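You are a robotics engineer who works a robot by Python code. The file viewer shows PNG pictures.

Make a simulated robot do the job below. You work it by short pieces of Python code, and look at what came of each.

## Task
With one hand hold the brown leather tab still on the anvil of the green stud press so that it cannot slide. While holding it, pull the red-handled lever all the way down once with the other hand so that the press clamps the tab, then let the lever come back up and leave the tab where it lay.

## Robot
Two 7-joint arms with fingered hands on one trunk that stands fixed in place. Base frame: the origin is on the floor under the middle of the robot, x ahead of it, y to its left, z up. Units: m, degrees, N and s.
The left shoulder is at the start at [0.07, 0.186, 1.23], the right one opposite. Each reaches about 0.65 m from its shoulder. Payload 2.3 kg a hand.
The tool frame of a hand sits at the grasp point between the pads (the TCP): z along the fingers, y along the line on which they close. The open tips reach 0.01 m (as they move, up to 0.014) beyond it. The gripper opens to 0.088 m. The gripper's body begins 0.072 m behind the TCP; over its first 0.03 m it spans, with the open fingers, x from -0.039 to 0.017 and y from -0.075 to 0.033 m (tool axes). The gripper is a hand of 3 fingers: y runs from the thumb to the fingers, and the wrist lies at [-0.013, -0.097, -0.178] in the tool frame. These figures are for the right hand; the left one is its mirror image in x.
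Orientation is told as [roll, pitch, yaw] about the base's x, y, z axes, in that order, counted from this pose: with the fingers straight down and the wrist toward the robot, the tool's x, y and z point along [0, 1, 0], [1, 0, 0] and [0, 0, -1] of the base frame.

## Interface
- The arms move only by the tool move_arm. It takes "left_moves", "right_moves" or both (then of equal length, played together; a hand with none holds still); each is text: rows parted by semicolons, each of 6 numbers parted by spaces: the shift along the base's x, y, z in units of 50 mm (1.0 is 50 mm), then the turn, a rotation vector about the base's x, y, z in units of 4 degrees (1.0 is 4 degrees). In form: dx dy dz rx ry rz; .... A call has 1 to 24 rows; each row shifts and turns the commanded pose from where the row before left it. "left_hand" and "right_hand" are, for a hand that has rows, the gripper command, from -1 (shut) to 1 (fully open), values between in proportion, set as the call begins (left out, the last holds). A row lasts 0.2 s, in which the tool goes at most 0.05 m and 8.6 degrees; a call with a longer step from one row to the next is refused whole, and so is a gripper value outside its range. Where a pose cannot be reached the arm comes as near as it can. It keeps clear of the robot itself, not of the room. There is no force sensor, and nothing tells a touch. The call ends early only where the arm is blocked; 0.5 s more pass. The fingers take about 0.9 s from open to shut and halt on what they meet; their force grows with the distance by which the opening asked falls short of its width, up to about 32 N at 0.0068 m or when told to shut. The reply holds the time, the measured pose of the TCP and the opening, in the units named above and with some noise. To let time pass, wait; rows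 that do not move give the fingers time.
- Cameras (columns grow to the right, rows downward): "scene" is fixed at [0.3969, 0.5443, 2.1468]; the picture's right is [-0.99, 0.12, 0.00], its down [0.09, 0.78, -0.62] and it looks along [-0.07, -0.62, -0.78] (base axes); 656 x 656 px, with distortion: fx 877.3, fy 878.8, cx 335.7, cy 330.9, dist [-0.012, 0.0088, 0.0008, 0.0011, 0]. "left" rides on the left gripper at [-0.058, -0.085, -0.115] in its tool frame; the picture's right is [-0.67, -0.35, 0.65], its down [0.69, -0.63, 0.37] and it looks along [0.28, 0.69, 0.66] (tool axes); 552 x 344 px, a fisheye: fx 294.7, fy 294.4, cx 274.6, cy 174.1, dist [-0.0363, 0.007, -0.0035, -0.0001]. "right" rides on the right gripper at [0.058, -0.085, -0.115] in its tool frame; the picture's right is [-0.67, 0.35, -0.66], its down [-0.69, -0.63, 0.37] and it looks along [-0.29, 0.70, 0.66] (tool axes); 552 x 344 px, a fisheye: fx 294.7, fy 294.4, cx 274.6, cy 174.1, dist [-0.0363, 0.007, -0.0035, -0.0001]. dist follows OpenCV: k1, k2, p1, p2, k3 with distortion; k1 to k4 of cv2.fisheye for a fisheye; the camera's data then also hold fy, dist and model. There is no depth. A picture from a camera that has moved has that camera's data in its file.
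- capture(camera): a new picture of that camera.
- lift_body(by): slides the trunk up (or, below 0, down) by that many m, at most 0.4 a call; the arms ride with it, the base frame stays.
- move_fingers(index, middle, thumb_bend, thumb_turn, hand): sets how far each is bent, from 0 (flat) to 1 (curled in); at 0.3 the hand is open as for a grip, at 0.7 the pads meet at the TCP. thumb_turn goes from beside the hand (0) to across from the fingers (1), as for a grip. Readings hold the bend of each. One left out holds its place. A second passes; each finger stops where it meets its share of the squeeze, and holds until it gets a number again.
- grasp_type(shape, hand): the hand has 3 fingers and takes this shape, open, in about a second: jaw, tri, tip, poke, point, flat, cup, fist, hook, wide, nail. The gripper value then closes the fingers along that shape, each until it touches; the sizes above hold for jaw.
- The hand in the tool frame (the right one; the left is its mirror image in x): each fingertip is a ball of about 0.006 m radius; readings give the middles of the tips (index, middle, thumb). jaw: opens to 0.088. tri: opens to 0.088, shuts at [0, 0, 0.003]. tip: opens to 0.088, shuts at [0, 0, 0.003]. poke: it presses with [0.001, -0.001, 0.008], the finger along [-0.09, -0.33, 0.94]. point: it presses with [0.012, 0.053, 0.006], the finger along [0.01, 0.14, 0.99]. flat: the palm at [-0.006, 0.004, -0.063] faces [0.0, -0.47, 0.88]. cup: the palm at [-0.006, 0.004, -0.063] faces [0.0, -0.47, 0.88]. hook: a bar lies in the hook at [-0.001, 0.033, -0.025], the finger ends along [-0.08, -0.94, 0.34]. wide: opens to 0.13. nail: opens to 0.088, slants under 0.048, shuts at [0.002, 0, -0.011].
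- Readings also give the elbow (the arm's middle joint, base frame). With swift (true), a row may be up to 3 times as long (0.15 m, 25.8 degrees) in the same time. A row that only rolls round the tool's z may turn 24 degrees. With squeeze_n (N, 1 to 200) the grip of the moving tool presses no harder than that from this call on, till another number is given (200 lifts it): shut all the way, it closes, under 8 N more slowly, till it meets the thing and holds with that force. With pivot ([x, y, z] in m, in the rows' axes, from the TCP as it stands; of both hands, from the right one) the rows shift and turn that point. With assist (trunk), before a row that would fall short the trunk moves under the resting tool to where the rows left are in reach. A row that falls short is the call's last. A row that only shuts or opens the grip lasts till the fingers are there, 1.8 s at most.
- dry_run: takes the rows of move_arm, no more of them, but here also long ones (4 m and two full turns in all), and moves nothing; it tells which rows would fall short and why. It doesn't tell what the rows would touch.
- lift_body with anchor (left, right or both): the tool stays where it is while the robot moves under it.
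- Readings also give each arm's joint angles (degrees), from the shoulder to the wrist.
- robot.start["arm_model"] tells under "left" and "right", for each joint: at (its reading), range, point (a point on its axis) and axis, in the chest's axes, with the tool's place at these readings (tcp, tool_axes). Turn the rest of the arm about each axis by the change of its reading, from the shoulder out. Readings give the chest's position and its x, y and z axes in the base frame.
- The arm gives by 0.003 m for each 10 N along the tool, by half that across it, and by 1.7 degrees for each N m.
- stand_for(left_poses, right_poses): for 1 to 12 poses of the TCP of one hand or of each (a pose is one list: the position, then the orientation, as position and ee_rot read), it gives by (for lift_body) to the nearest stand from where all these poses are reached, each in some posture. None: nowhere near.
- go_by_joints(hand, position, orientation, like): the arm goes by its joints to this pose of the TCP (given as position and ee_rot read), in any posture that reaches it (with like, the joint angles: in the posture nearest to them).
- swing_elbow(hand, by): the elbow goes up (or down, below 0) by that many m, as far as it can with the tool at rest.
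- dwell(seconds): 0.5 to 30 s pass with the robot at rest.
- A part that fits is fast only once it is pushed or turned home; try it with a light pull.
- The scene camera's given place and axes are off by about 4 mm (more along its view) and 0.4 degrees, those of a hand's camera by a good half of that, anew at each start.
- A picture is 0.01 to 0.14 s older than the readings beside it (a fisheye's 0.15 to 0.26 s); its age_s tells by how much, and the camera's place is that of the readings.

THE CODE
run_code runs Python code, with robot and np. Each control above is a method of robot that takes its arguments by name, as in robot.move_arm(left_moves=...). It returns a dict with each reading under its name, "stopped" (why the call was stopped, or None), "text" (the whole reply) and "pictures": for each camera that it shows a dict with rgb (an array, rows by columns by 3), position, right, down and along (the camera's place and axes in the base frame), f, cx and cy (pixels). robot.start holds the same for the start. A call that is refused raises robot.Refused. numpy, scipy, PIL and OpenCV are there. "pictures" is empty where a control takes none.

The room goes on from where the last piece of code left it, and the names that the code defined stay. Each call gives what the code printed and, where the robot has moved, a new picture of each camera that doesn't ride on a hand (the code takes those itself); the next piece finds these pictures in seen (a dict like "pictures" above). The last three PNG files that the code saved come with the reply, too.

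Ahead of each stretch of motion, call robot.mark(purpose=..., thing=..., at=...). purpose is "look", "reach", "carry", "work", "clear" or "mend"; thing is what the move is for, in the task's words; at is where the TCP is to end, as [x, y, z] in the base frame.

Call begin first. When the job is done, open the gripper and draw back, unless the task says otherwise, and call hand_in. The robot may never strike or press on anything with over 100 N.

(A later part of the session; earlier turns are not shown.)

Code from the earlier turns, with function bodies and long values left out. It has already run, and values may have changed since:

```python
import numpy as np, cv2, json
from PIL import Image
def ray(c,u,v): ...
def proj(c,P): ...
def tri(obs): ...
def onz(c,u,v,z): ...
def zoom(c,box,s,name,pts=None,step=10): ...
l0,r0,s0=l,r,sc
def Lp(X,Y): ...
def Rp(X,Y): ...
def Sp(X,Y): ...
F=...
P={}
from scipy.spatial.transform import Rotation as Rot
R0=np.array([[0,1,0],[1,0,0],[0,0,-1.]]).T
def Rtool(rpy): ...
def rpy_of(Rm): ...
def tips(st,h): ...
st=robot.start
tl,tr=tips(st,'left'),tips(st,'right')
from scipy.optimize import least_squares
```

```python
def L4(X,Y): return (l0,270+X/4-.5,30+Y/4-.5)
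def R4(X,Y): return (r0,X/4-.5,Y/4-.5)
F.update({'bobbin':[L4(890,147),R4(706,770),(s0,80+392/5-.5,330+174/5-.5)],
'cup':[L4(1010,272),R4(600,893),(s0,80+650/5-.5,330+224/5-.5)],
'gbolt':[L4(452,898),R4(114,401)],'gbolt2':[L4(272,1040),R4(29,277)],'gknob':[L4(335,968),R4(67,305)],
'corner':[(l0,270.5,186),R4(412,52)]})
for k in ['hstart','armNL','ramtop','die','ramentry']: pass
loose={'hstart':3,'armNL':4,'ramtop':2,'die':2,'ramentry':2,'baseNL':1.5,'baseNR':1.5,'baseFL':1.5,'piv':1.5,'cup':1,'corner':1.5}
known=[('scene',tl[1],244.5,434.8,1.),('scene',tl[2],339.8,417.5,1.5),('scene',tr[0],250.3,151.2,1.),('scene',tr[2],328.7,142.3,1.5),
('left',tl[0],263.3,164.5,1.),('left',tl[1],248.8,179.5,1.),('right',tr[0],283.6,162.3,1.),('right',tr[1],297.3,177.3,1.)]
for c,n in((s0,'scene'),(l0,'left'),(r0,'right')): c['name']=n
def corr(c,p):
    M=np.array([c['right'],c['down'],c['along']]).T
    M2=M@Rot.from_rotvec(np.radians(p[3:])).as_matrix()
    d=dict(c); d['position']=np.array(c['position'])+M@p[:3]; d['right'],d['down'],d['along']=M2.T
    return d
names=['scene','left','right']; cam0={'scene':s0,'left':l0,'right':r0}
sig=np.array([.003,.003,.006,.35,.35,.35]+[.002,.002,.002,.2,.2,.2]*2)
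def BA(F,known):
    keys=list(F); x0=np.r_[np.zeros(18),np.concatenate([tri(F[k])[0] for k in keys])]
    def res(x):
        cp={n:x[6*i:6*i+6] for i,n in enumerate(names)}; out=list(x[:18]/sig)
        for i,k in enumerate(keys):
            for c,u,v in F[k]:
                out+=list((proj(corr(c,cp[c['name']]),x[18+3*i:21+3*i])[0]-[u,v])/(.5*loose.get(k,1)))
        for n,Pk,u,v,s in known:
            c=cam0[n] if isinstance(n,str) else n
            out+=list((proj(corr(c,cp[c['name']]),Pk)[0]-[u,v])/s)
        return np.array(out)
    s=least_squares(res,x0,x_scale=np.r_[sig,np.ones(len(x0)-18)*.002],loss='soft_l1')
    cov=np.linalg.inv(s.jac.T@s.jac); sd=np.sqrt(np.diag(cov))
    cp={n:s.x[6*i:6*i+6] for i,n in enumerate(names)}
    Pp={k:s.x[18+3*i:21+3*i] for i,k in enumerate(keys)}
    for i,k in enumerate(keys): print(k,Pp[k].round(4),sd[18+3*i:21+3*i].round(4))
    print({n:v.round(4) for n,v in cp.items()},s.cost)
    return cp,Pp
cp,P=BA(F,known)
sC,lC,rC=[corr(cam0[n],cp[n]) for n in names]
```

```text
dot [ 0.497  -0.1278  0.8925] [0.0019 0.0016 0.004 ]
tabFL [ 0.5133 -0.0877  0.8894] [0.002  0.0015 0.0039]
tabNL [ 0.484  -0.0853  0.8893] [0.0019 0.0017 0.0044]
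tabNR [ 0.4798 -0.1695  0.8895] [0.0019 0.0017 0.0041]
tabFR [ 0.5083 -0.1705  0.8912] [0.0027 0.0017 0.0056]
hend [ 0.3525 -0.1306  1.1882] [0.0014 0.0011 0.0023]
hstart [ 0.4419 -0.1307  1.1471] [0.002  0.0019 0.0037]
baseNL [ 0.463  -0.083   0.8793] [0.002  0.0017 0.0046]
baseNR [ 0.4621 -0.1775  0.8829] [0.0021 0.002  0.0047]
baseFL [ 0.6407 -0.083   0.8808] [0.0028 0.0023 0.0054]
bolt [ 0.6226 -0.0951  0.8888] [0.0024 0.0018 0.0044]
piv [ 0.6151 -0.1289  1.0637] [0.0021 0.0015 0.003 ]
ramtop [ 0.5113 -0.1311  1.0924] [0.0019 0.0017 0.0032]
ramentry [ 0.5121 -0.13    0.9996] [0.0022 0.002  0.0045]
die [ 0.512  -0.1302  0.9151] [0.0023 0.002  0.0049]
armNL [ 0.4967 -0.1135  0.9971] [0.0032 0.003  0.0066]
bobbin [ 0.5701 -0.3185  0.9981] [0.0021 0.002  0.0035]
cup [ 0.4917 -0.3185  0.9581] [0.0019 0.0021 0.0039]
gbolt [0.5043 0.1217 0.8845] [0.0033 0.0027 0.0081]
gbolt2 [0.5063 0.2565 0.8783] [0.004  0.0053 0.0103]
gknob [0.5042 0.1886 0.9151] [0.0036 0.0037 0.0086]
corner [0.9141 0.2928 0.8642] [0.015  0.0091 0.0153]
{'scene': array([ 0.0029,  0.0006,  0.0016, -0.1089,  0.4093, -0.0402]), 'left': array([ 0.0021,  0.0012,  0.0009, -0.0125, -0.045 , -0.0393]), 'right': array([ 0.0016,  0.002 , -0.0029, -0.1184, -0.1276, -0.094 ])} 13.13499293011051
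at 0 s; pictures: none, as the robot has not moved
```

```python
from scipy.spatial.transform import Slerp
from scipy.interpolate import CubicSpline
# grinder wheel
w,e=tri([(rC,258/4-.5,310/4-.5),(sC,163,590)]); print('wheel hub~',w.round(3),e)
for uv in [(390.5,216),(357,177.5),(335.5,198.5)]: print(onz(lC,*uv,1.0).round(3))
print('wheel scene',onz(sC,204,600,1.0).round(3),onz(sC,122,600,1.0).round(3))
def rv(axis,deg): return Rot.from_rotvec(np.radians(deg)*np.array(axis,float)/np.linalg.norm(axis)).as_matrix()
cmd={h:(np.array(st[h+'_position']),Rtool(st[h+'_ee_rot'])) for h in('left','right')}
def rows_from(p0,Ra,poses):
    out=[]
    for p,Rb in poses:
        d=(p-p0)/.05; w=Rot.from_matrix(Rb@Ra.T).as_rotvec(degrees=True)/4
        out.append(' '.join('%.4f'%x for x in np.r_[d,w])); p0,Ra=p,Rb
    return '; '.join(out)
def ease(n):
    t=np.arange(1,n+1)/n; return .35*t+.65*(3*t**2-2*t**3)
def bez(pts,s):
    pts=[np.array(p,float) for p in pts]
    while len(pts)>1: pts=[a*(1-s)+b*s for a,b in zip(pts,pts[1:])]
    return pts[0]
def path(h,ctrl,Rb,n,rot_end=1.):
    p0,Ra=cmd[h]; sl=Slerp([0,1],Rot.from_matrix([Ra,Rb]))
    return [(bez([p0]+ctrl,s),sl(min(1,s/rot_end)).as_matrix()) for s in ease(n)]
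# left: fingers down, leaning 5 deg, coming from the left front
RL=rv([0,0,1],-57)@rv([0,1,0],-5)@R0
tipL=np.array([0.0023,0.0497,0.0027])
holdtip=np.array([0.4982,-0.0995,0.896])
pre_tip=holdtip+np.array([-0.012,0.018,0.04])
pL=pre_tip-RL@tipL
# right: fingers down across the handle
piv=P['piv'].copy(); piv[1]=-0.1303
ax=P['hend']-piv; Llev=np.linalg.norm(ax); ax/=Llev; th0=np.degrees(np.arcsin(ax[2])); print('lever',Llev,th0)
G=piv+ax*(Llev-0.035)
RR=rv([0,1,0],10)@rv([0,0,1],90)@R0
pR=G-RR[:,2]*0.05
print(pL,rpy_of(RL),pR,rpy_of(RR),RR.round(2))
pl=path('left',[np.array([0.41,0.04,1.1]),pL],RL,16,.9)
pr=path('right',[pR+np.array([0,-0.02,0.1]),pR],RR,16,1.)
a=rows_from(*cmd['left'],pl); b=rows_from(*cmd['right'],pr)
print(a);print(b)
print(robot.dry_run(left_moves=a,right_moves=b)['text'])
```

```text
wheel hub~ [0.566 0.057 0.989] [0.0019, 0.0019]
[0.509 0.046 1.   ]
[0.621 0.05  1.   ]
[0.62  0.111 1.   ]
wheel scene [0.508 0.082 1.   ] [0.617 0.069 1.   ]
lever 0.2905704095396236 25.384986658605683
[ 0.45717734 -0.041032    0.93435809] [ 3.18055468e-15 -5.00000000e+00 -5.70000000e+01] [ 0.39284655 -0.13060261  1.2224596 ] [10.  0. 90.] [[-0.98  0.   -0.17]
 [ 0.    1.    0.  ]
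 [ 0.17 -0.   -0.98]]
0.0424 -0.0143 -0.3134 -0.0209 -0.0367 -0.4617; 0.0625 -0.0250 -0.4503 -0.0304 -0.0535 -0.6726; 0.0804 -0.0390 -0.5604 -0.0386 -0.0679 -0.8534; 0.0963 -0.0563 -0.6438 -0.0454 -0.0799 -1.0041; 0.1099 -0.0764 -0.7011 -0.0509 -0.0894 -1.1246; 0.1212 -0.0984 -0.7338 -0.0550 -0.0966 -1.2150; 0.1300 -0.1210 -0.7437 -0.0577 -0.1014 -1.2753; 0.1361 -0.1427 -0.7331 -0.0591 -0.1038 -1.3054; 0.1391 -0.1617 -0.7047 -0.0591 -0.1038 -1.3054; 0.1387 -0.1763 -0.6610 -0.0577 -0.1014 -1.2753; 0.1348 -0.1848 -0.6045 -0.0550 -0.0966 -1.2150; 0.1271 -0.1858 -0.5376 -0.0509 -0.0894 -1.1246; 0.1154 -0.1778 -0.4621 -0.0454 -0.0799 -1.0041; 0.0994 -0.1599 -0.3796 -0.0183 -0.0322 -0.4053; 0.0793 -0.1318 -0.2906 0.0000 0.0000 0.0000; 0.0549 -0.0934 -0.1951 0.0000 0.0000 0.0000
0.0581 0.1946 -0.1215 0.0573 0.0561 0.6553; 0.0816 0.2744 -0.1767 0.0835 0.0817 0.9547; 0.0983 0.3327 -0.2238 0.1060 0.1037 1.2114; 0.1081 0.3692 -0.2627 0.1247 0.1220 1.4252; 0.1114 0.3851 -0.2934 0.1397 0.1366 1.5963; 0.1089 0.3822 -0.3160 0.1509 0.1476 1.7247; 0.1015 0.3634 -0.3307 0.1584 0.1549 1.8102; 0.0903 0.3319 -0.3374 0.1621 0.1586 1.8530; 0.0765 0.2914 -0.3362 0.1621 0.1586 1.8530; 0.0615 0.2455 -0.3274 0.1584 0.1549 1.8102; 0.0463 0.1979 -0.3109 0.1509 0.1476 1.7247; 0.0323 0.1519 -0.2869 0.1397 0.1366 1.5963; 0.0202 0.1102 -0.2555 0.1247 0.1220 1.4252; 0.0108 0.0748 -0.2166 0.1060 0.1037 1.2114; 0.0043 0.0468 -0.1704 0.0835 0.0817 0.9547; 0.0009 0.0259 -0.1168 0.0573 0.0561 0.6553
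every row is in reach
left fingertips at the last pose, as now bent (base frame): [[0.479, -0.083, 0.936], [0.491, -0.076, 0.935], [0.429, 0.002, 0.929]]
right fingertips at the last pose, as now bent (base frame): [[0.386, -0.08, 1.221], [0.4, -0.079, 1.218], [0.391, -0.179, 1.221]]
at 0 s; pictures: scene
```

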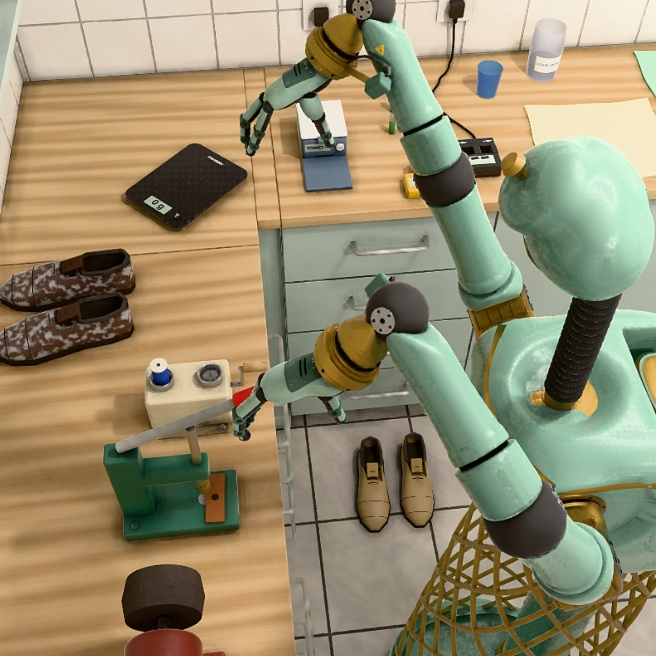

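```python
def arc(pg,Rg,deg,piv=piv):
    Q=rv([0,1,0],-deg); return (piv+Q@(pg-piv),Q@Rg)
pG=G+RR[:,2]*0.003
pr2=pr[1::2]+[(pG,RR)]+[arc(pG,RR,d) for d in(5,10,15,20,25,30,35,40,45)]
hp=holdtip-np.array([0,0,.006])-RL@tipL
pl2=pl[1::2]+[(hp,RL)]*10
d=robot.dry_run(left_moves=rows_from(*cmd['left'],pl2),right_moves=rows_from(*cmd['right'],pr2)); print(d['text'])
print([p.round(3) for p,_ in pr2[8:]])
```

```text
every row is in reach
left fingertips at the last pose, as now bent (base frame): [[0.491, -0.101, 0.89], [0.503, -0.095, 0.889], [0.441, -0.016, 0.883]]
right fingertips at the last pose, as now bent (base frame): [[0.372, -0.08, 0.97], [0.384, -0.079, 0.978], [0.375, -0.179, 0.974]]
[array([ 0.384, -0.131,  1.17 ]), array([ 0.375, -0.131,  1.15 ]), array([ 0.369, -0.131,  1.128]), array([ 0.364, -0.131,  1.107]), array([ 0.361, -0.131,  1.085]), array([ 0.36 , -0.131,  1.062]), array([ 0.361, -0.131,  1.04 ]), array([ 0.364, -0.131,  1.018]), array([ 0.369, -0.131,  0.997]), array([ 0.376, -0.131,  0.975])]
at 0 s; pictures: scene
```

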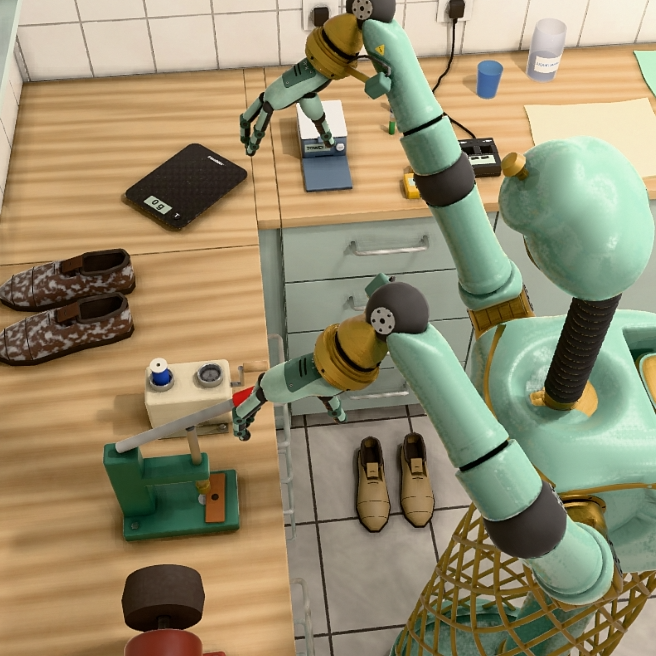

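```python
RL=rv([0,0,1],-57)@rv([0,1,0],-3)@R0
tipL=np.array([0.0023,0.040,0.003])
pL=pre_tip-RL@tipL
pl=path('left',[np.array([0.41,0.04,1.1]),pL],RL,16,.9)
def show(res):
    for h in('left','right'):
        p=np.array(res[h+'_position']);Rm=Rtool(res[h+'_ee_rot'])
        print(h,'pos',p,'err mm',((p-cmd[h][0])*1000).round(1),'rot err',Rot.from_matrix(Rm@cmd[h][1].T).as_rotvec(degrees=True).round(2),'open',res[h+'_opening'],'elbow',res[h+'_elbow'])
        print('   tips',tips(res,h).round(4).tolist(),res[h+'_bend'],res[h+'_joint angles'])
    print('t',res['time'],'stopped',res['stopped'],'chest',res['chest position'])
def go(left=None,right=None,**kw):
    if left: kw['left_moves']=rows_from(*cmd['left'],left)
    if right: kw['right_moves']=rows_from(*cmd['right'],right)
    res=robot.move_arm(**kw)
    if left: cmd['left']=left[-1]
    if right: cmd['right']=right[-1]
    show(res); return res
def cap(n):
    c=robot.capture(camera=n)['pictures'][n]; c['name']=n; return c
robot.mark(purpose='reach',thing='brown leather tab',at=[float(x) for x in pL.round(3)])
res=go(pl,pr,left_hand=0.6,right_hand=0.5)
print(res['text'])
l1,r1,s1=cap('left'),cap('right'),cap('scene'); st1=res
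Image.fromarray(l1['rgb']).resize((1104,688),Image.LANCZOS).save('l.png')
Image.fromarray(r1['rgb']).resize((1104,688),Image.LANCZOS).save('r.png')
```

```text
left pos [ 0.461  -0.0468  0.9372] err mm [-1.4  2.3  0.3] rot err [ 0.06  0.28 -0.31] open 0.0711 elbow [0.2871, 0.1217, 1.2676]
   tips [[0.4793, -0.0839, 0.9362], [0.4905, -0.0768, 0.9363], [0.4381, -0.0125, 0.9322]] [0.38, 0.38, 0.37, 0.98] [106.1, -14.6, 15.7, 71.6, 78.0, -14.7, -115.6]
right pos [ 0.3927 -0.1287  1.2218] err mm [-0.1  1.9 -0.7] rot err [ 0.3 -0.2 -0.1] open 0.0661 elbow [0.2211, -0.1659, 1.402]
   tips [[0.3876, -0.0895, 1.2207], [0.4004, -0.0904, 1.2171], [0.3934, -0.1689, 1.219]] [0.4, 0.41, 0.4, 0.99] [143.6, -7.4, -23.8, 65.3, -127.2, 102.4, 76.7]
t 5.1 stopped None chest [0.0075, -0.0012, 1.2301]
time: 5.1
left_position: [0.461, -0.0468, 0.9372]
left_ee_rot: [-0.2, -2.8, -57.3]
left_opening: 0.0711
left_shape: jaw
left_bend: [0.38, 0.38, 0.37, 0.98]
left_fingertips: [[-0.0046, 0.041, 0.003], [0.0086, 0.0411, 0.0029], [-0.0007, -0.0414, 0.003]]
left_joint angles: [106.1, -14.6, 15.7, 71.6, 78.0, -14.7, -115.6]
left_elbow: [0.2871, 0.1217, 1.2676]
right_position: [0.3927, -0.1287, 1.2218]
right_ee_rot: [9.8, -0.3, 89.9]
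right_opening: 0.0661
right_shape: jaw
right_bend: [0.4, 0.41, 0.4, 0.99]
right_fingertips: [[0.0049, 0.0392, 0.0022], [-0.0083, 0.0383, 0.0035], [-0.0012, -0.0402, 0.0024]]
right_joint angles: [143.6, -7.4, -23.8, 65.3, -127.2, 102.4, 76.7]
right_elbow: [0.2211, -0.1659, 1.402]
left joints allow a turn about the tool's z of: [30.0, 0.0]
right joints allow a turn about the tool's z of: [30.0, -20.0]
trunk travel left (down, up): [-0.788, 0.052]
chest position: [0.0075, -0.0012, 1.2301]
chest axes: [[1.0, 0.0, -0.0057], [0.0, 1.0, 0.0009], [0.0057, -0.0009, 1.0]]
at 5 s; pictures: scene, l.png, r.png
```

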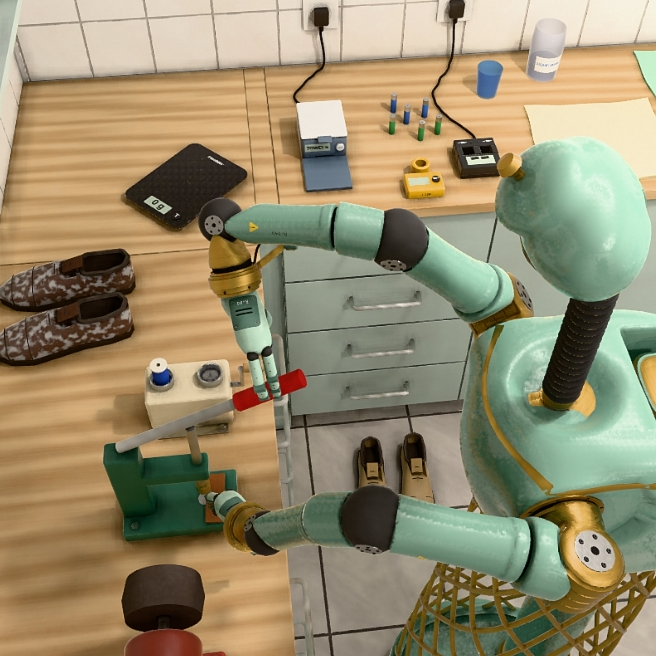

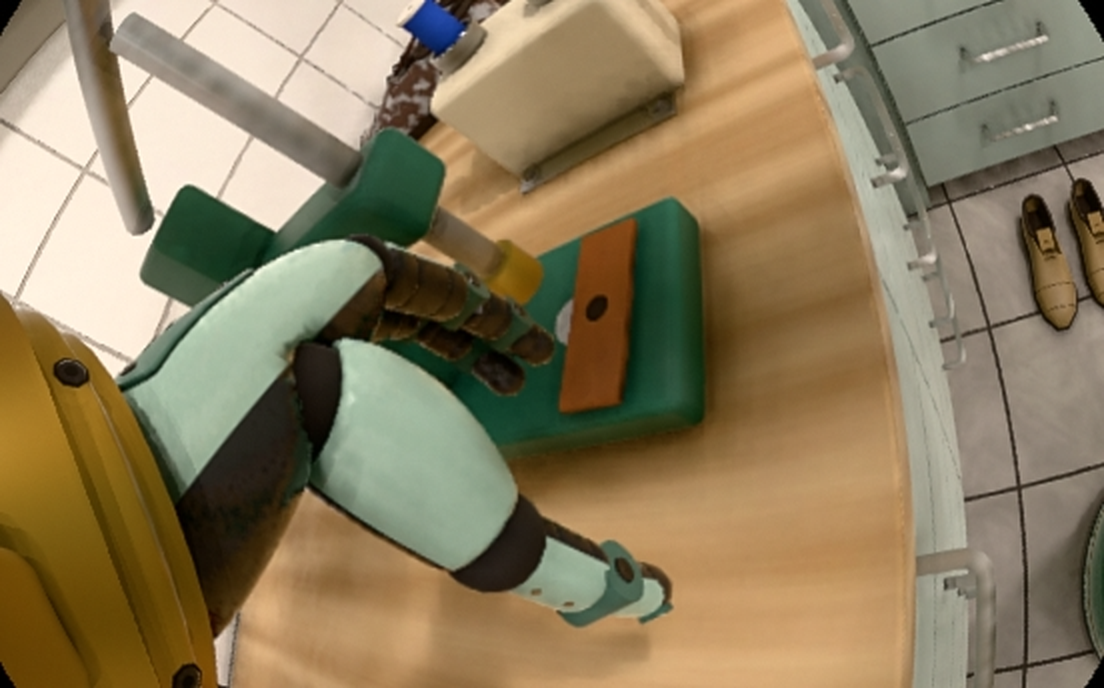

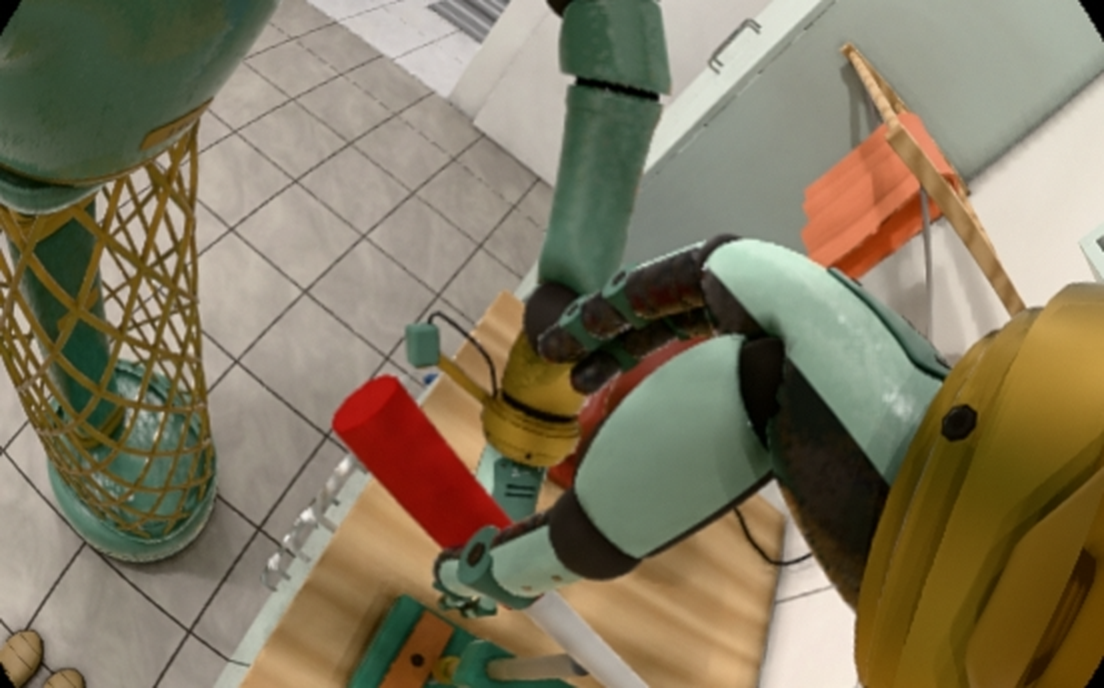

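```python
l1,r1,s1=cap('left'),cap('right'),cap('scene')
pts=np.array([P[k] for k in['dot','tabFL','tabNL','tabNR','tabFR','baseNL','baseNR','die','piv','ramtop','hend','hstart']])
def C(c): return corr(c,cp[c['name']])
zoom(C(l1),(210,90,370,230),7,'l.png',np.r_[pts,tips(st1,'left')])
zoom(C(r1),(155,150,335,344),6,'r.png',np.r_[pts,tips(st1,'right')])
zoom(C(s1),(100,350,320,540),5,'a.png',np.r_[pts,tips(st1,'right'),tips(st1,'left')])
```

```text
at 5 s; pictures: l.png, r.png, a.png
```

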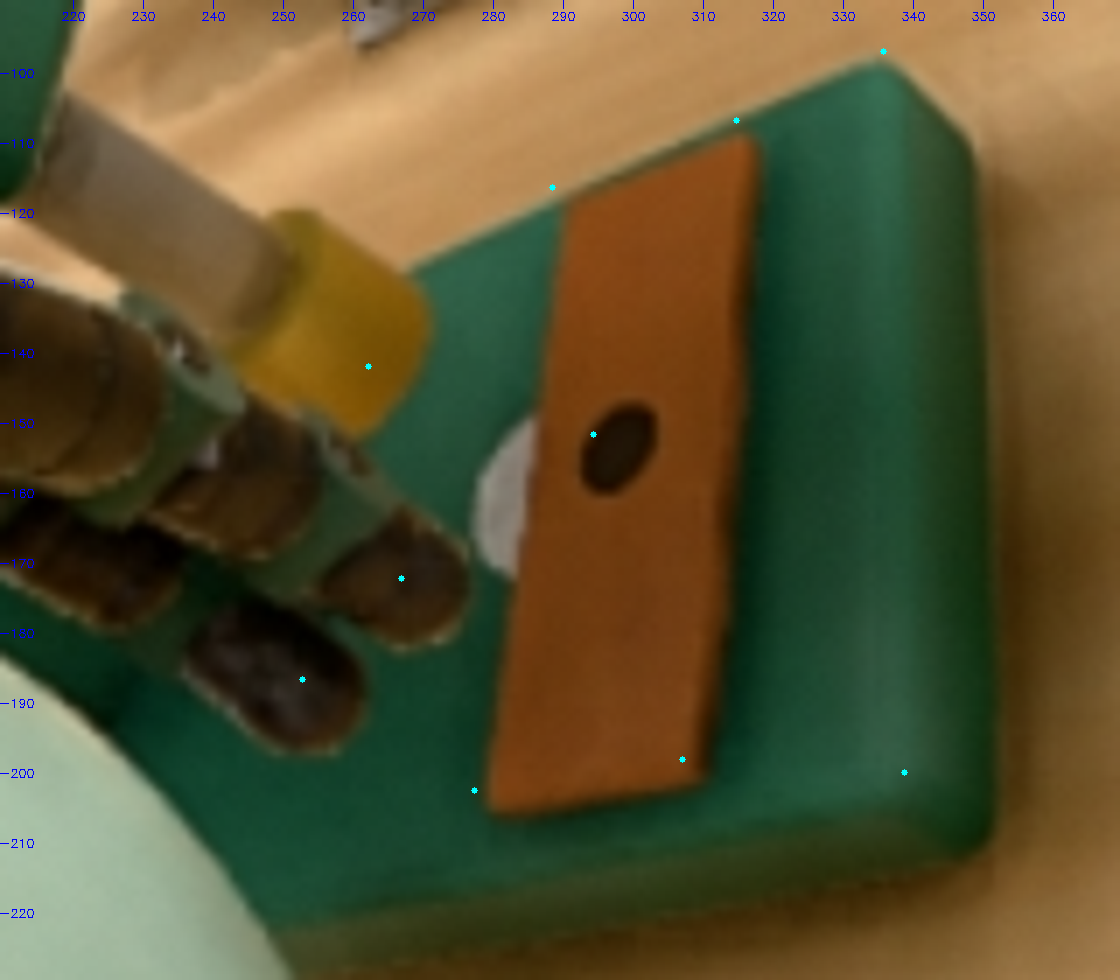

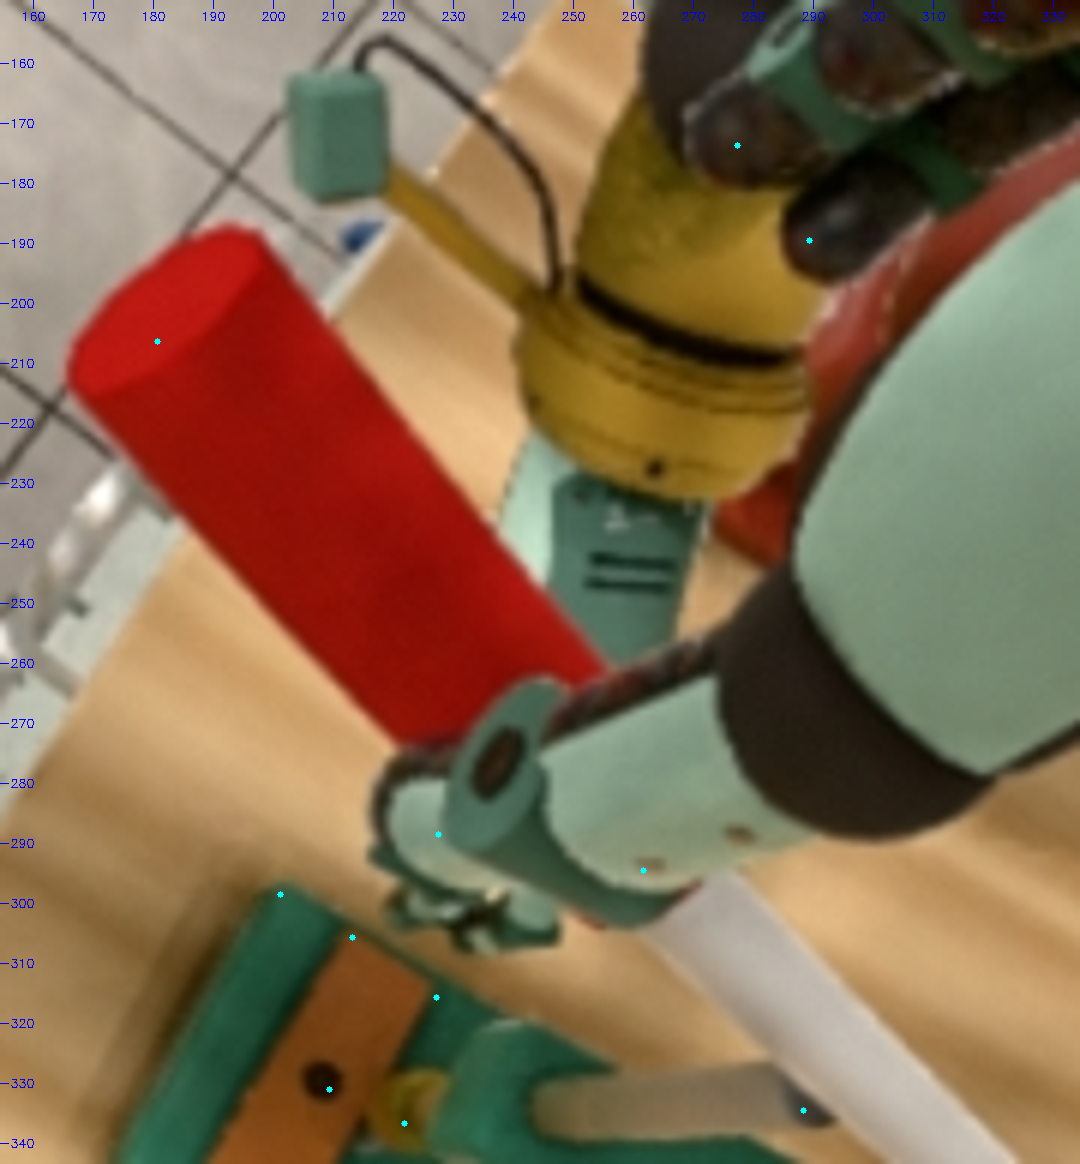

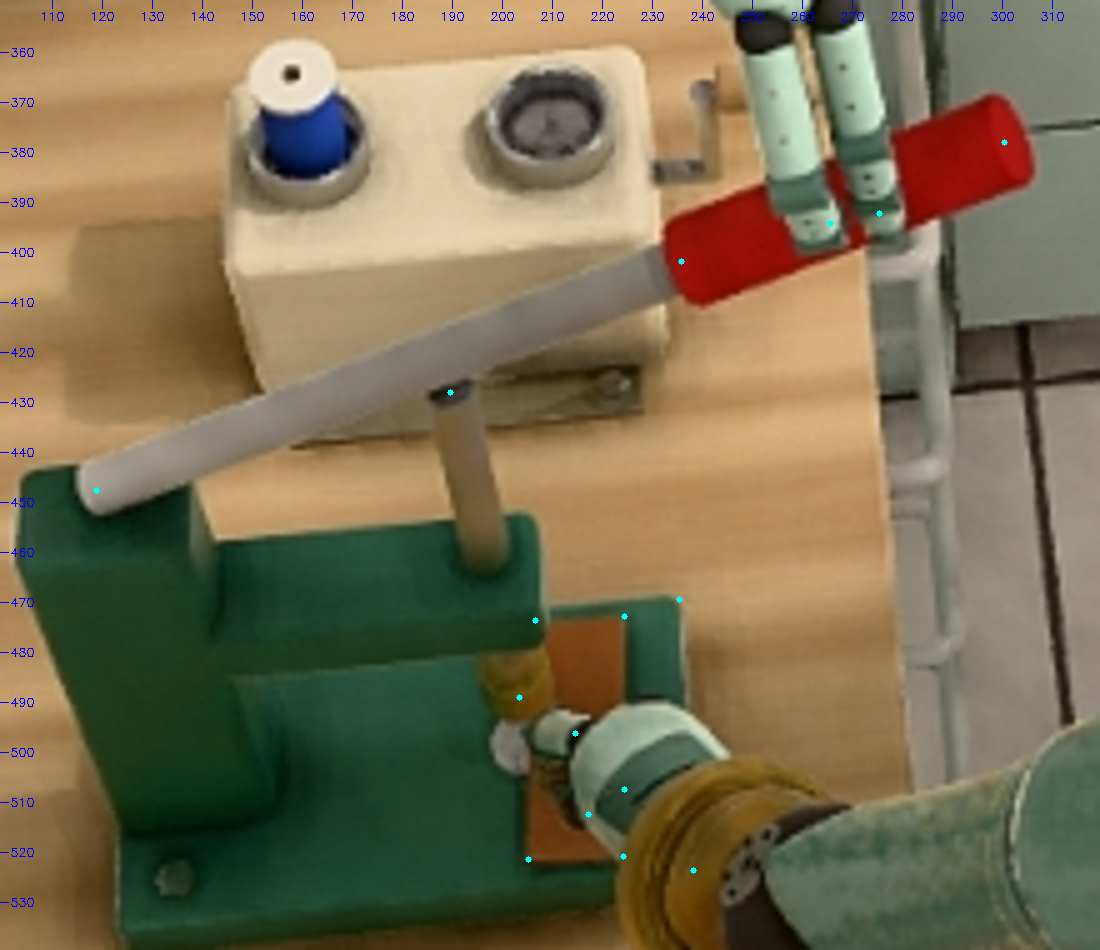

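```python
def L1(X,Y): return (l1,210+X/7-.5,90+Y/7-.5)
def R1(X,Y): return (r1,155+X/6-.5,150+Y/6-.5)
def S1(X,Y): return (s1,100+X/5-.5,350+Y/5-.5)
F2={k:list(v) for k,v in F.items() if k not in('armNL','baseNL','baseNR','baseFL','die','hstart')}
F2['dot']+=[L1(618,448),R1(322,1081)]
F2['tabFL']+=[L1(486,809)]; F2['tabNL']+=[L1(698,783),R1(347,930)]
F2['tabNR']+=[L1(750,131)]; F2['tabFR']+=[L1(566,202)]
F2['tabFL']+=[R1(430,990)]
F2['hend']+=[R1(163,311),S1(1008,140)]
F2['piv']+=[(l1,71,112)]
F2['ramtop']+=[(l1,61.5,16.5)]
tl1,tr1=tips(st1,'left'),tips(st1,'right')
known2=known+[(l1,tl1[0],*L1(405,582)[1:],1.),(l1,tl1[1],*L1(303,688)[1:],1.),(r1,tr1[0],*R1(738,135)[1:],1.2),(r1,tr1[1],*R1(835,228)[1:],1.2)]
cp,P=BA(F2,known2)
zoom(C(l1),(10,0,240,160),5,'l.png',np.array([P['piv'],P['ramtop'],P['ramentry']]))
```

```text
dot [ 0.4966 -0.128   0.8884] [0.0008 0.0008 0.0011]
tabFL [ 0.5135 -0.0869  0.8867] [0.0009 0.0007 0.0012]
tabNL [ 0.4842 -0.0844  0.8859] [0.0008 0.0007 0.0013]
tabNR [ 0.4794 -0.1696  0.8869] [0.0008 0.0011 0.0012]
tabFR [ 0.5083 -0.1705  0.8881] [0.001  0.0011 0.0013]
hend [ 0.3511 -0.1299  1.1896] [0.0004 0.0005 0.0009]
bolt [ 0.6231 -0.0948  0.8852] [0.0014 0.0016 0.0032]
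piv [ 0.6169 -0.13    1.0584] [0.0013 0.001  0.0012]
ramtop [ 0.5105 -0.1295  1.094 ] [0.001  0.0009 0.0011]
ramentry [ 0.5121 -0.1299  0.9973] [0.0017 0.0017 0.0037]
bobbin [ 0.5707 -0.3196  0.9946] [0.0012 0.0015 0.0021]
cup [ 0.4918 -0.3197  0.9542] [0.0011 0.0015 0.0024]
gbolt [0.5048 0.1234 0.8808] [0.0027 0.0023 0.0063]
gbolt2 [0.5074 0.2599 0.8733] [0.0033 0.0044 0.0078]
gknob [0.5048 0.1908 0.9114] [0.003  0.0032 0.0066]
corner [0.9177 0.2955 0.8602] [0.014  0.0087 0.014 ]
{'scene': array([ 0.0027, -0.0011, -0.0019, -0.2043,  0.4409, -0.1317]), 'left': array([ 0.0022,  0.0006,  0.0004, -0.1088, -0.053 ,  0.1431]), 'right': array([ 0.0011,  0.0026, -0.0057, -0.1563,  0.0129, -0.1127])} 23.84274788023481
at 5 s; pictures: l.png
```

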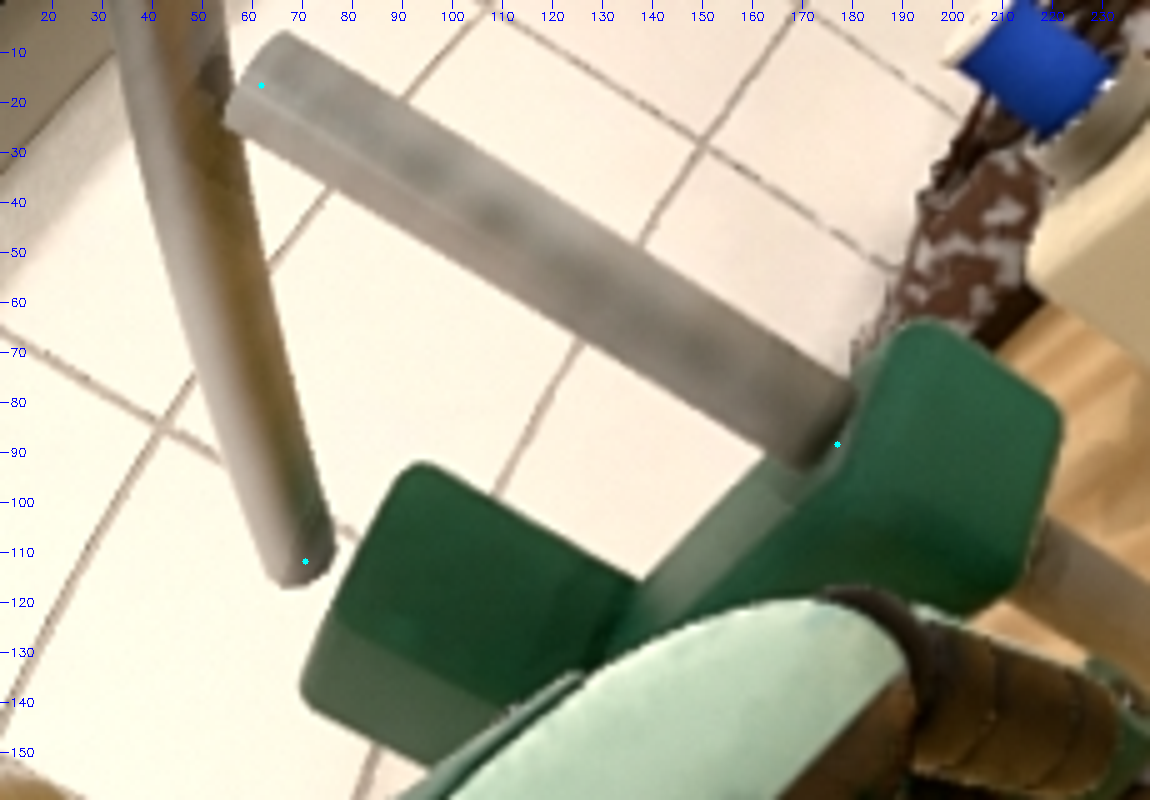

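```python
mid=tl1[:2].mean(0)
dl=np.array([0.4980,-0.0985,0.8895])-mid
p0=cmd['left'][0]; pH=p0+dl
fr=[(.25,.12),(.62,.34),(.9,.56),(1,.73),(1,.85),(1,.93),(1,1)]
poses=[(p0+dl*np.array([a,a,b]),RL) for a,b in fr]
robot.mark(purpose='reach',thing='brown leather tab',at=[float(x) for x in pH.round(3)])
res=go(left=poses); st2=res
l2=cap('left')
tabpts=np.array([P[k] for k in['dot','tabFL','tabNL','tabNR','tabFR']])
zoom(C(l2),(170,50,350,230),6,'l.png',np.r_[tabpts,tips(st2,'left')])
```

```text
left pos [ 0.4755 -0.0656  0.8949] err mm [-0.   1.7  4.7] rot err [-0.73 -0.71 -0.19] open 0.0702 elbow [0.2896, 0.1117, 1.2055]
   tips [[0.4939, -0.1026, 0.8948], [0.5057, -0.0962, 0.8961], [0.4527, -0.0314, 0.889]] [0.38, 0.38, 0.37, 0.98] [89.1, -17.8, 12.8, 48.2, 55.7, -16.5, -94.1]
right pos [ 0.3883 -0.1259  1.2218] err mm [-4.5  4.7 -0.7] rot err [ 0.2 -0.3 -0.2] open 0.0661 elbow [0.2287, -0.1693, 1.4036]
   tips [[0.3832, -0.0867, 1.2206], [0.396, -0.0876, 1.2171], [0.3889, -0.1661, 1.2191]] [0.4, 0.41, 0.4, 0.99] [142.9, -6.7, -22.7, 65.0, -128.0, 101.4, 76.9]
t 6.9 stopped None chest [0.0022, 0.0011, 1.2335]
at 7 s; pictures: scene, l.png
```

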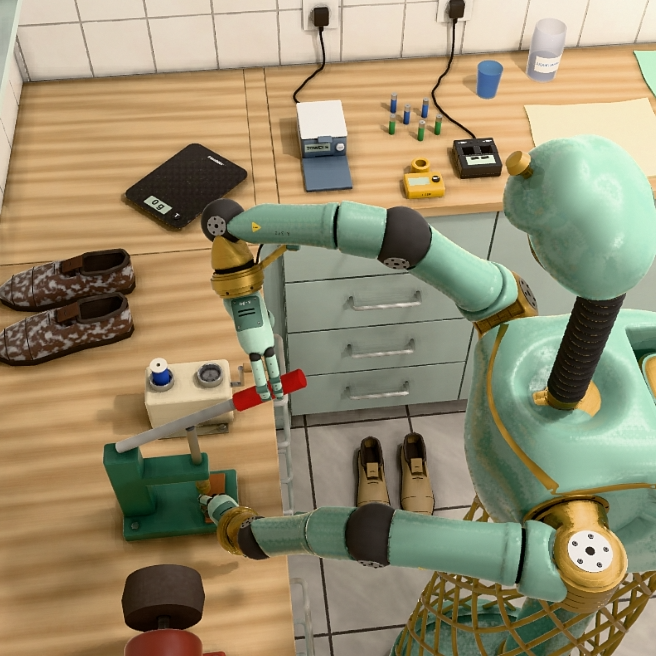

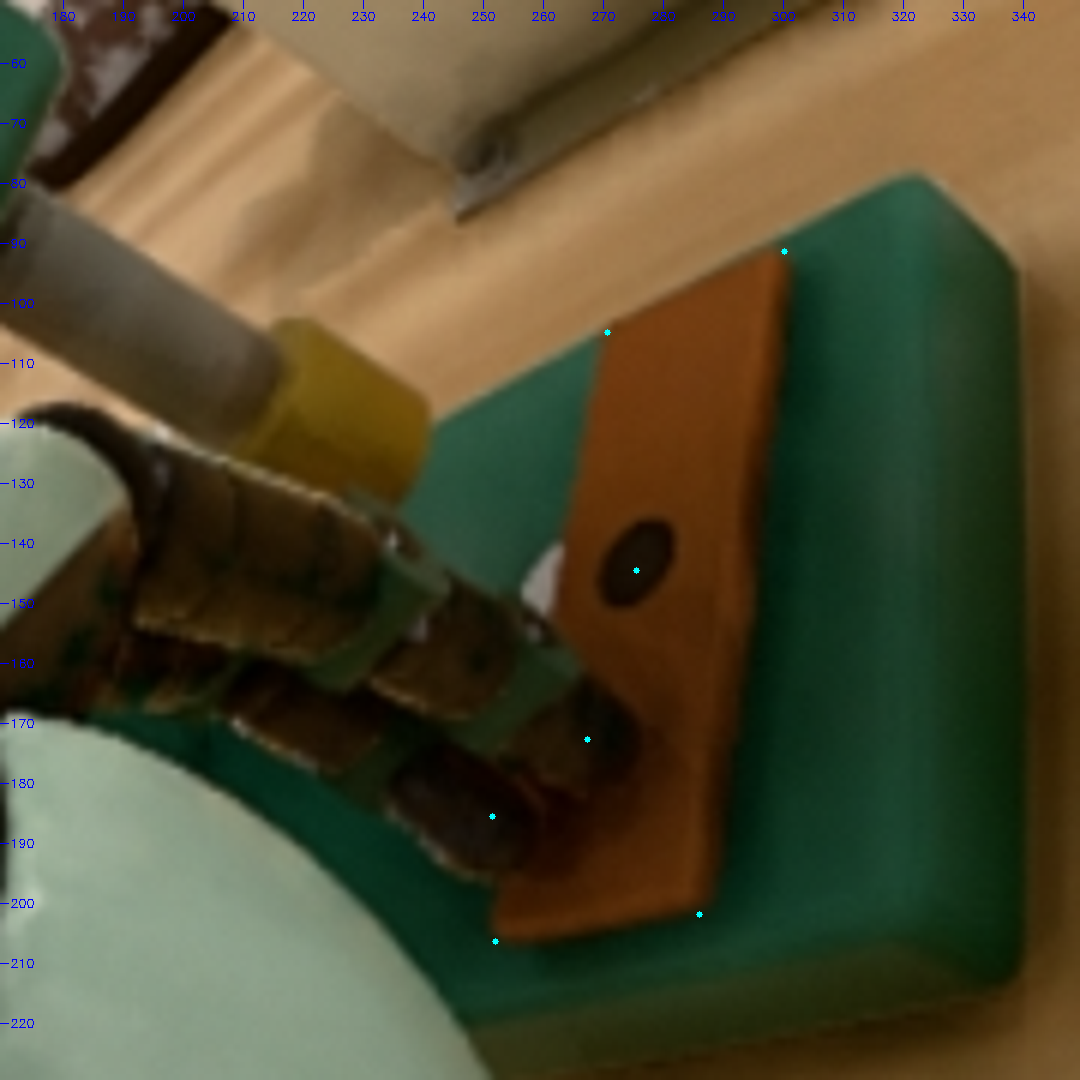

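```python
print(st2['chest axes'],st1['chest axes'])
piv=np.array([0.617,-0.130,1.059]); he=P['hend'].copy(); he[1]=-0.130
ax=he-piv; Llev=np.linalg.norm(ax); ax/=Llev; th0=np.degrees(np.arcsin(ax[2])); print(Llev,th0)
G=piv+ax*(Llev-0.042); pG=G+RR[:,2]*0.004; print(G,pG)
dl=pG-np.array(st2['right_position'])
p0=cmd['right'][0]
poses=[(p0+dl*s,RR) for s in ease(5)]
robot.mark(purpose='reach',thing='red-handled lever',at=[float(x) for x in pG.round(3)])
res=go(right=poses); st3=res; print(res['chest axes'])
r3=cap('right')
lev=np.array([piv+ax*t for t in np.arange(0,Llev,.02)]+[he])
zoom(C(r3),(130,80,400,344),4,'r.png',np.r_[lev,tips(st3,'right')])
```

```text
[[1.0, 0.0001, -0.0016], [-0.0001, 1.0, -0.0001], [0.0016, 0.0001, 1.0]] [[1.0, 0.0, -0.0057], [0.0, 1.0, 0.0009], [0.0057, -0.0009, 1.0]]
0.2962547417266781 26.157032590116568
[ 0.38878369 -0.13        1.17108384] [ 0.38808909 -0.13        1.16714461]
left pos [ 0.4749 -0.0661  0.8958] err mm [-0.6  1.2  5.6] rot err [-1.15 -0.98 -0.09] open 0.0708 elbow [0.2847, 0.1123, 1.2045]
   tips [[0.4934, -0.1031, 0.896], [0.5046, -0.0962, 0.8963], [0.452, -0.032, 0.8896]] [0.38, 0.38, 0.37, 0.98] [88.7, -17.8, 12.5, 47.1, 55.5, -17.0, -93.8]
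right pos [ 0.3919 -0.1321  1.1688] err mm [-0.7  2.6  1. ] rot err [ 0.2 -0.3 -0.1] open 0.0661 elbow [0.2351, -0.1658, 1.3896]
   tips [[0.3868, -0.0929, 1.1676], [0.3996, -0.0938, 1.1641], [0.3926, -0.1723, 1.1661]] [0.4, 0.41, 0.4, 0.99] [138.7, -7.3, -22.8, 73.0, -127.3, 93.4, 68.5]
t 9.0 stopped None chest [0.0005, 0.0005, 1.2337]
[[1.0, 0.0, -0.0003], [0.0, 1.0, -0.0003], [0.0003, 0.0003, 1.0]]
at 9 s; pictures: scene, r.png
```

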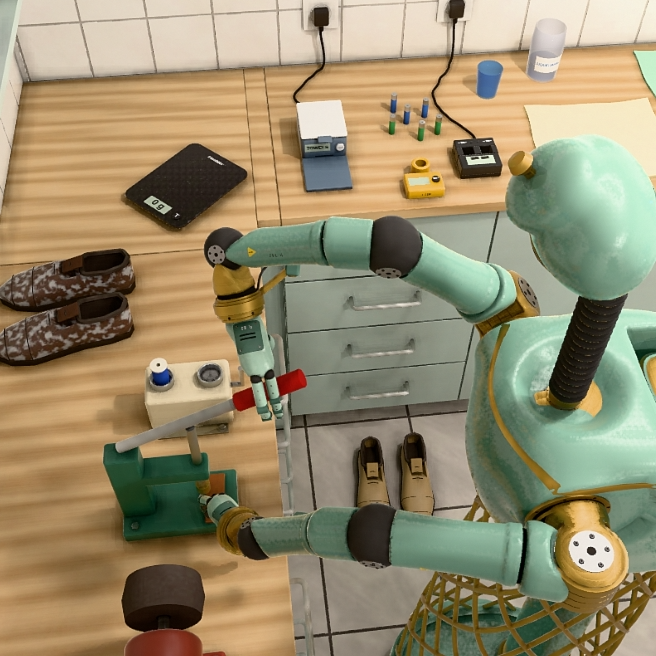

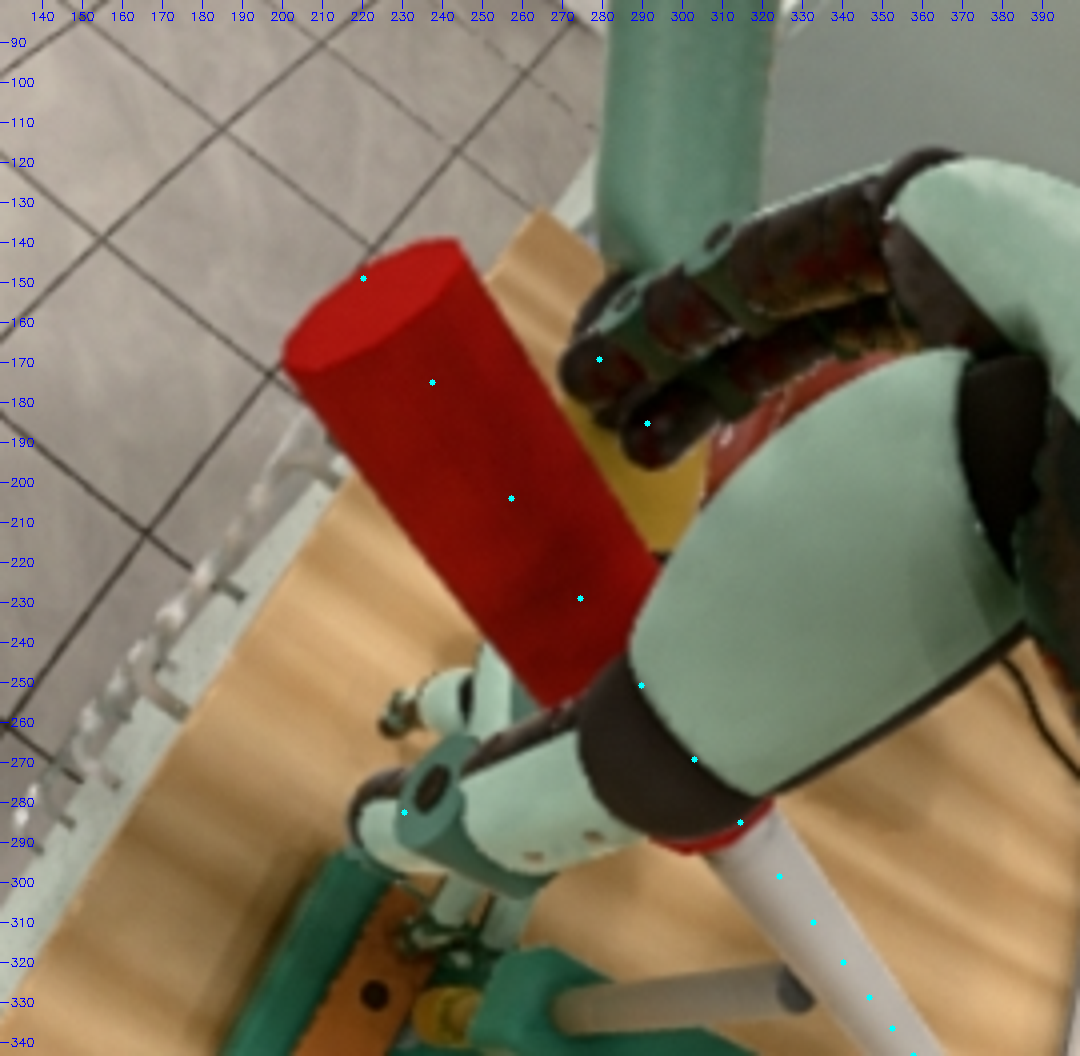

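```python
p0=cmd['right'][0]; p1=p0+np.array([-0.0005,0.002,-0.002])
robot.mark(purpose='reach',thing='red-handled lever',at=[0.391,-0.130,1.167])
res=go(right=[(p1,RR)]*4,right_hand=-1,squeeze_n=28); st4=res; print(res['chest axes'])
r4,l4=cap('right'),cap('left')
zoom(C(r4),(130,80,400,344),4,'r.png',np.r_[lev,tips(st4,'right')])
zoom(C(l4),(0,0,350,230),3,'l.png',np.r_[tabpts,tips(st4,'left')],step=20)
```

```text
left pos [ 0.4744 -0.0659  0.8959] err mm [-1.1  1.4  5.7] rot err [-1.15 -0.98 -0.19] open 0.0712 elbow [0.2847, 0.1123, 1.2045]
   tips [[0.4928, -0.1029, 0.8961], [0.5041, -0.096, 0.8964], [0.4516, -0.0318, 0.8897]] [0.38, 0.38, 0.37, 0.98] [88.6, -17.9, 12.4, 47.0, 55.5, -17.1, -93.7]
right pos [ 0.391  -0.1302  1.1661] err mm [-1.1  2.5  0.3] rot err [ 0.2 -0.3 -0.1] open 0.0383 elbow [0.2361, -0.1655, 1.3933]
   tips [[0.3864, -0.1062, 1.1643], [0.3989, -0.1074, 1.1617], [0.3906, -0.1571, 1.1632]] [0.53, 0.55, 0.51, 1.0] [138.6, -7.6, -22.6, 73.4, -127.0, 93.0, 68.3]
t 10.3 stopped None chest [0.0, 0.0007, 1.2337]
[[1.0, 0.0, 0.0001], [0.0, 1.0, -0.0004], [-0.0001, 0.0004, 1.0]]
at 10 s; pictures: scene, r.png, l.png
```

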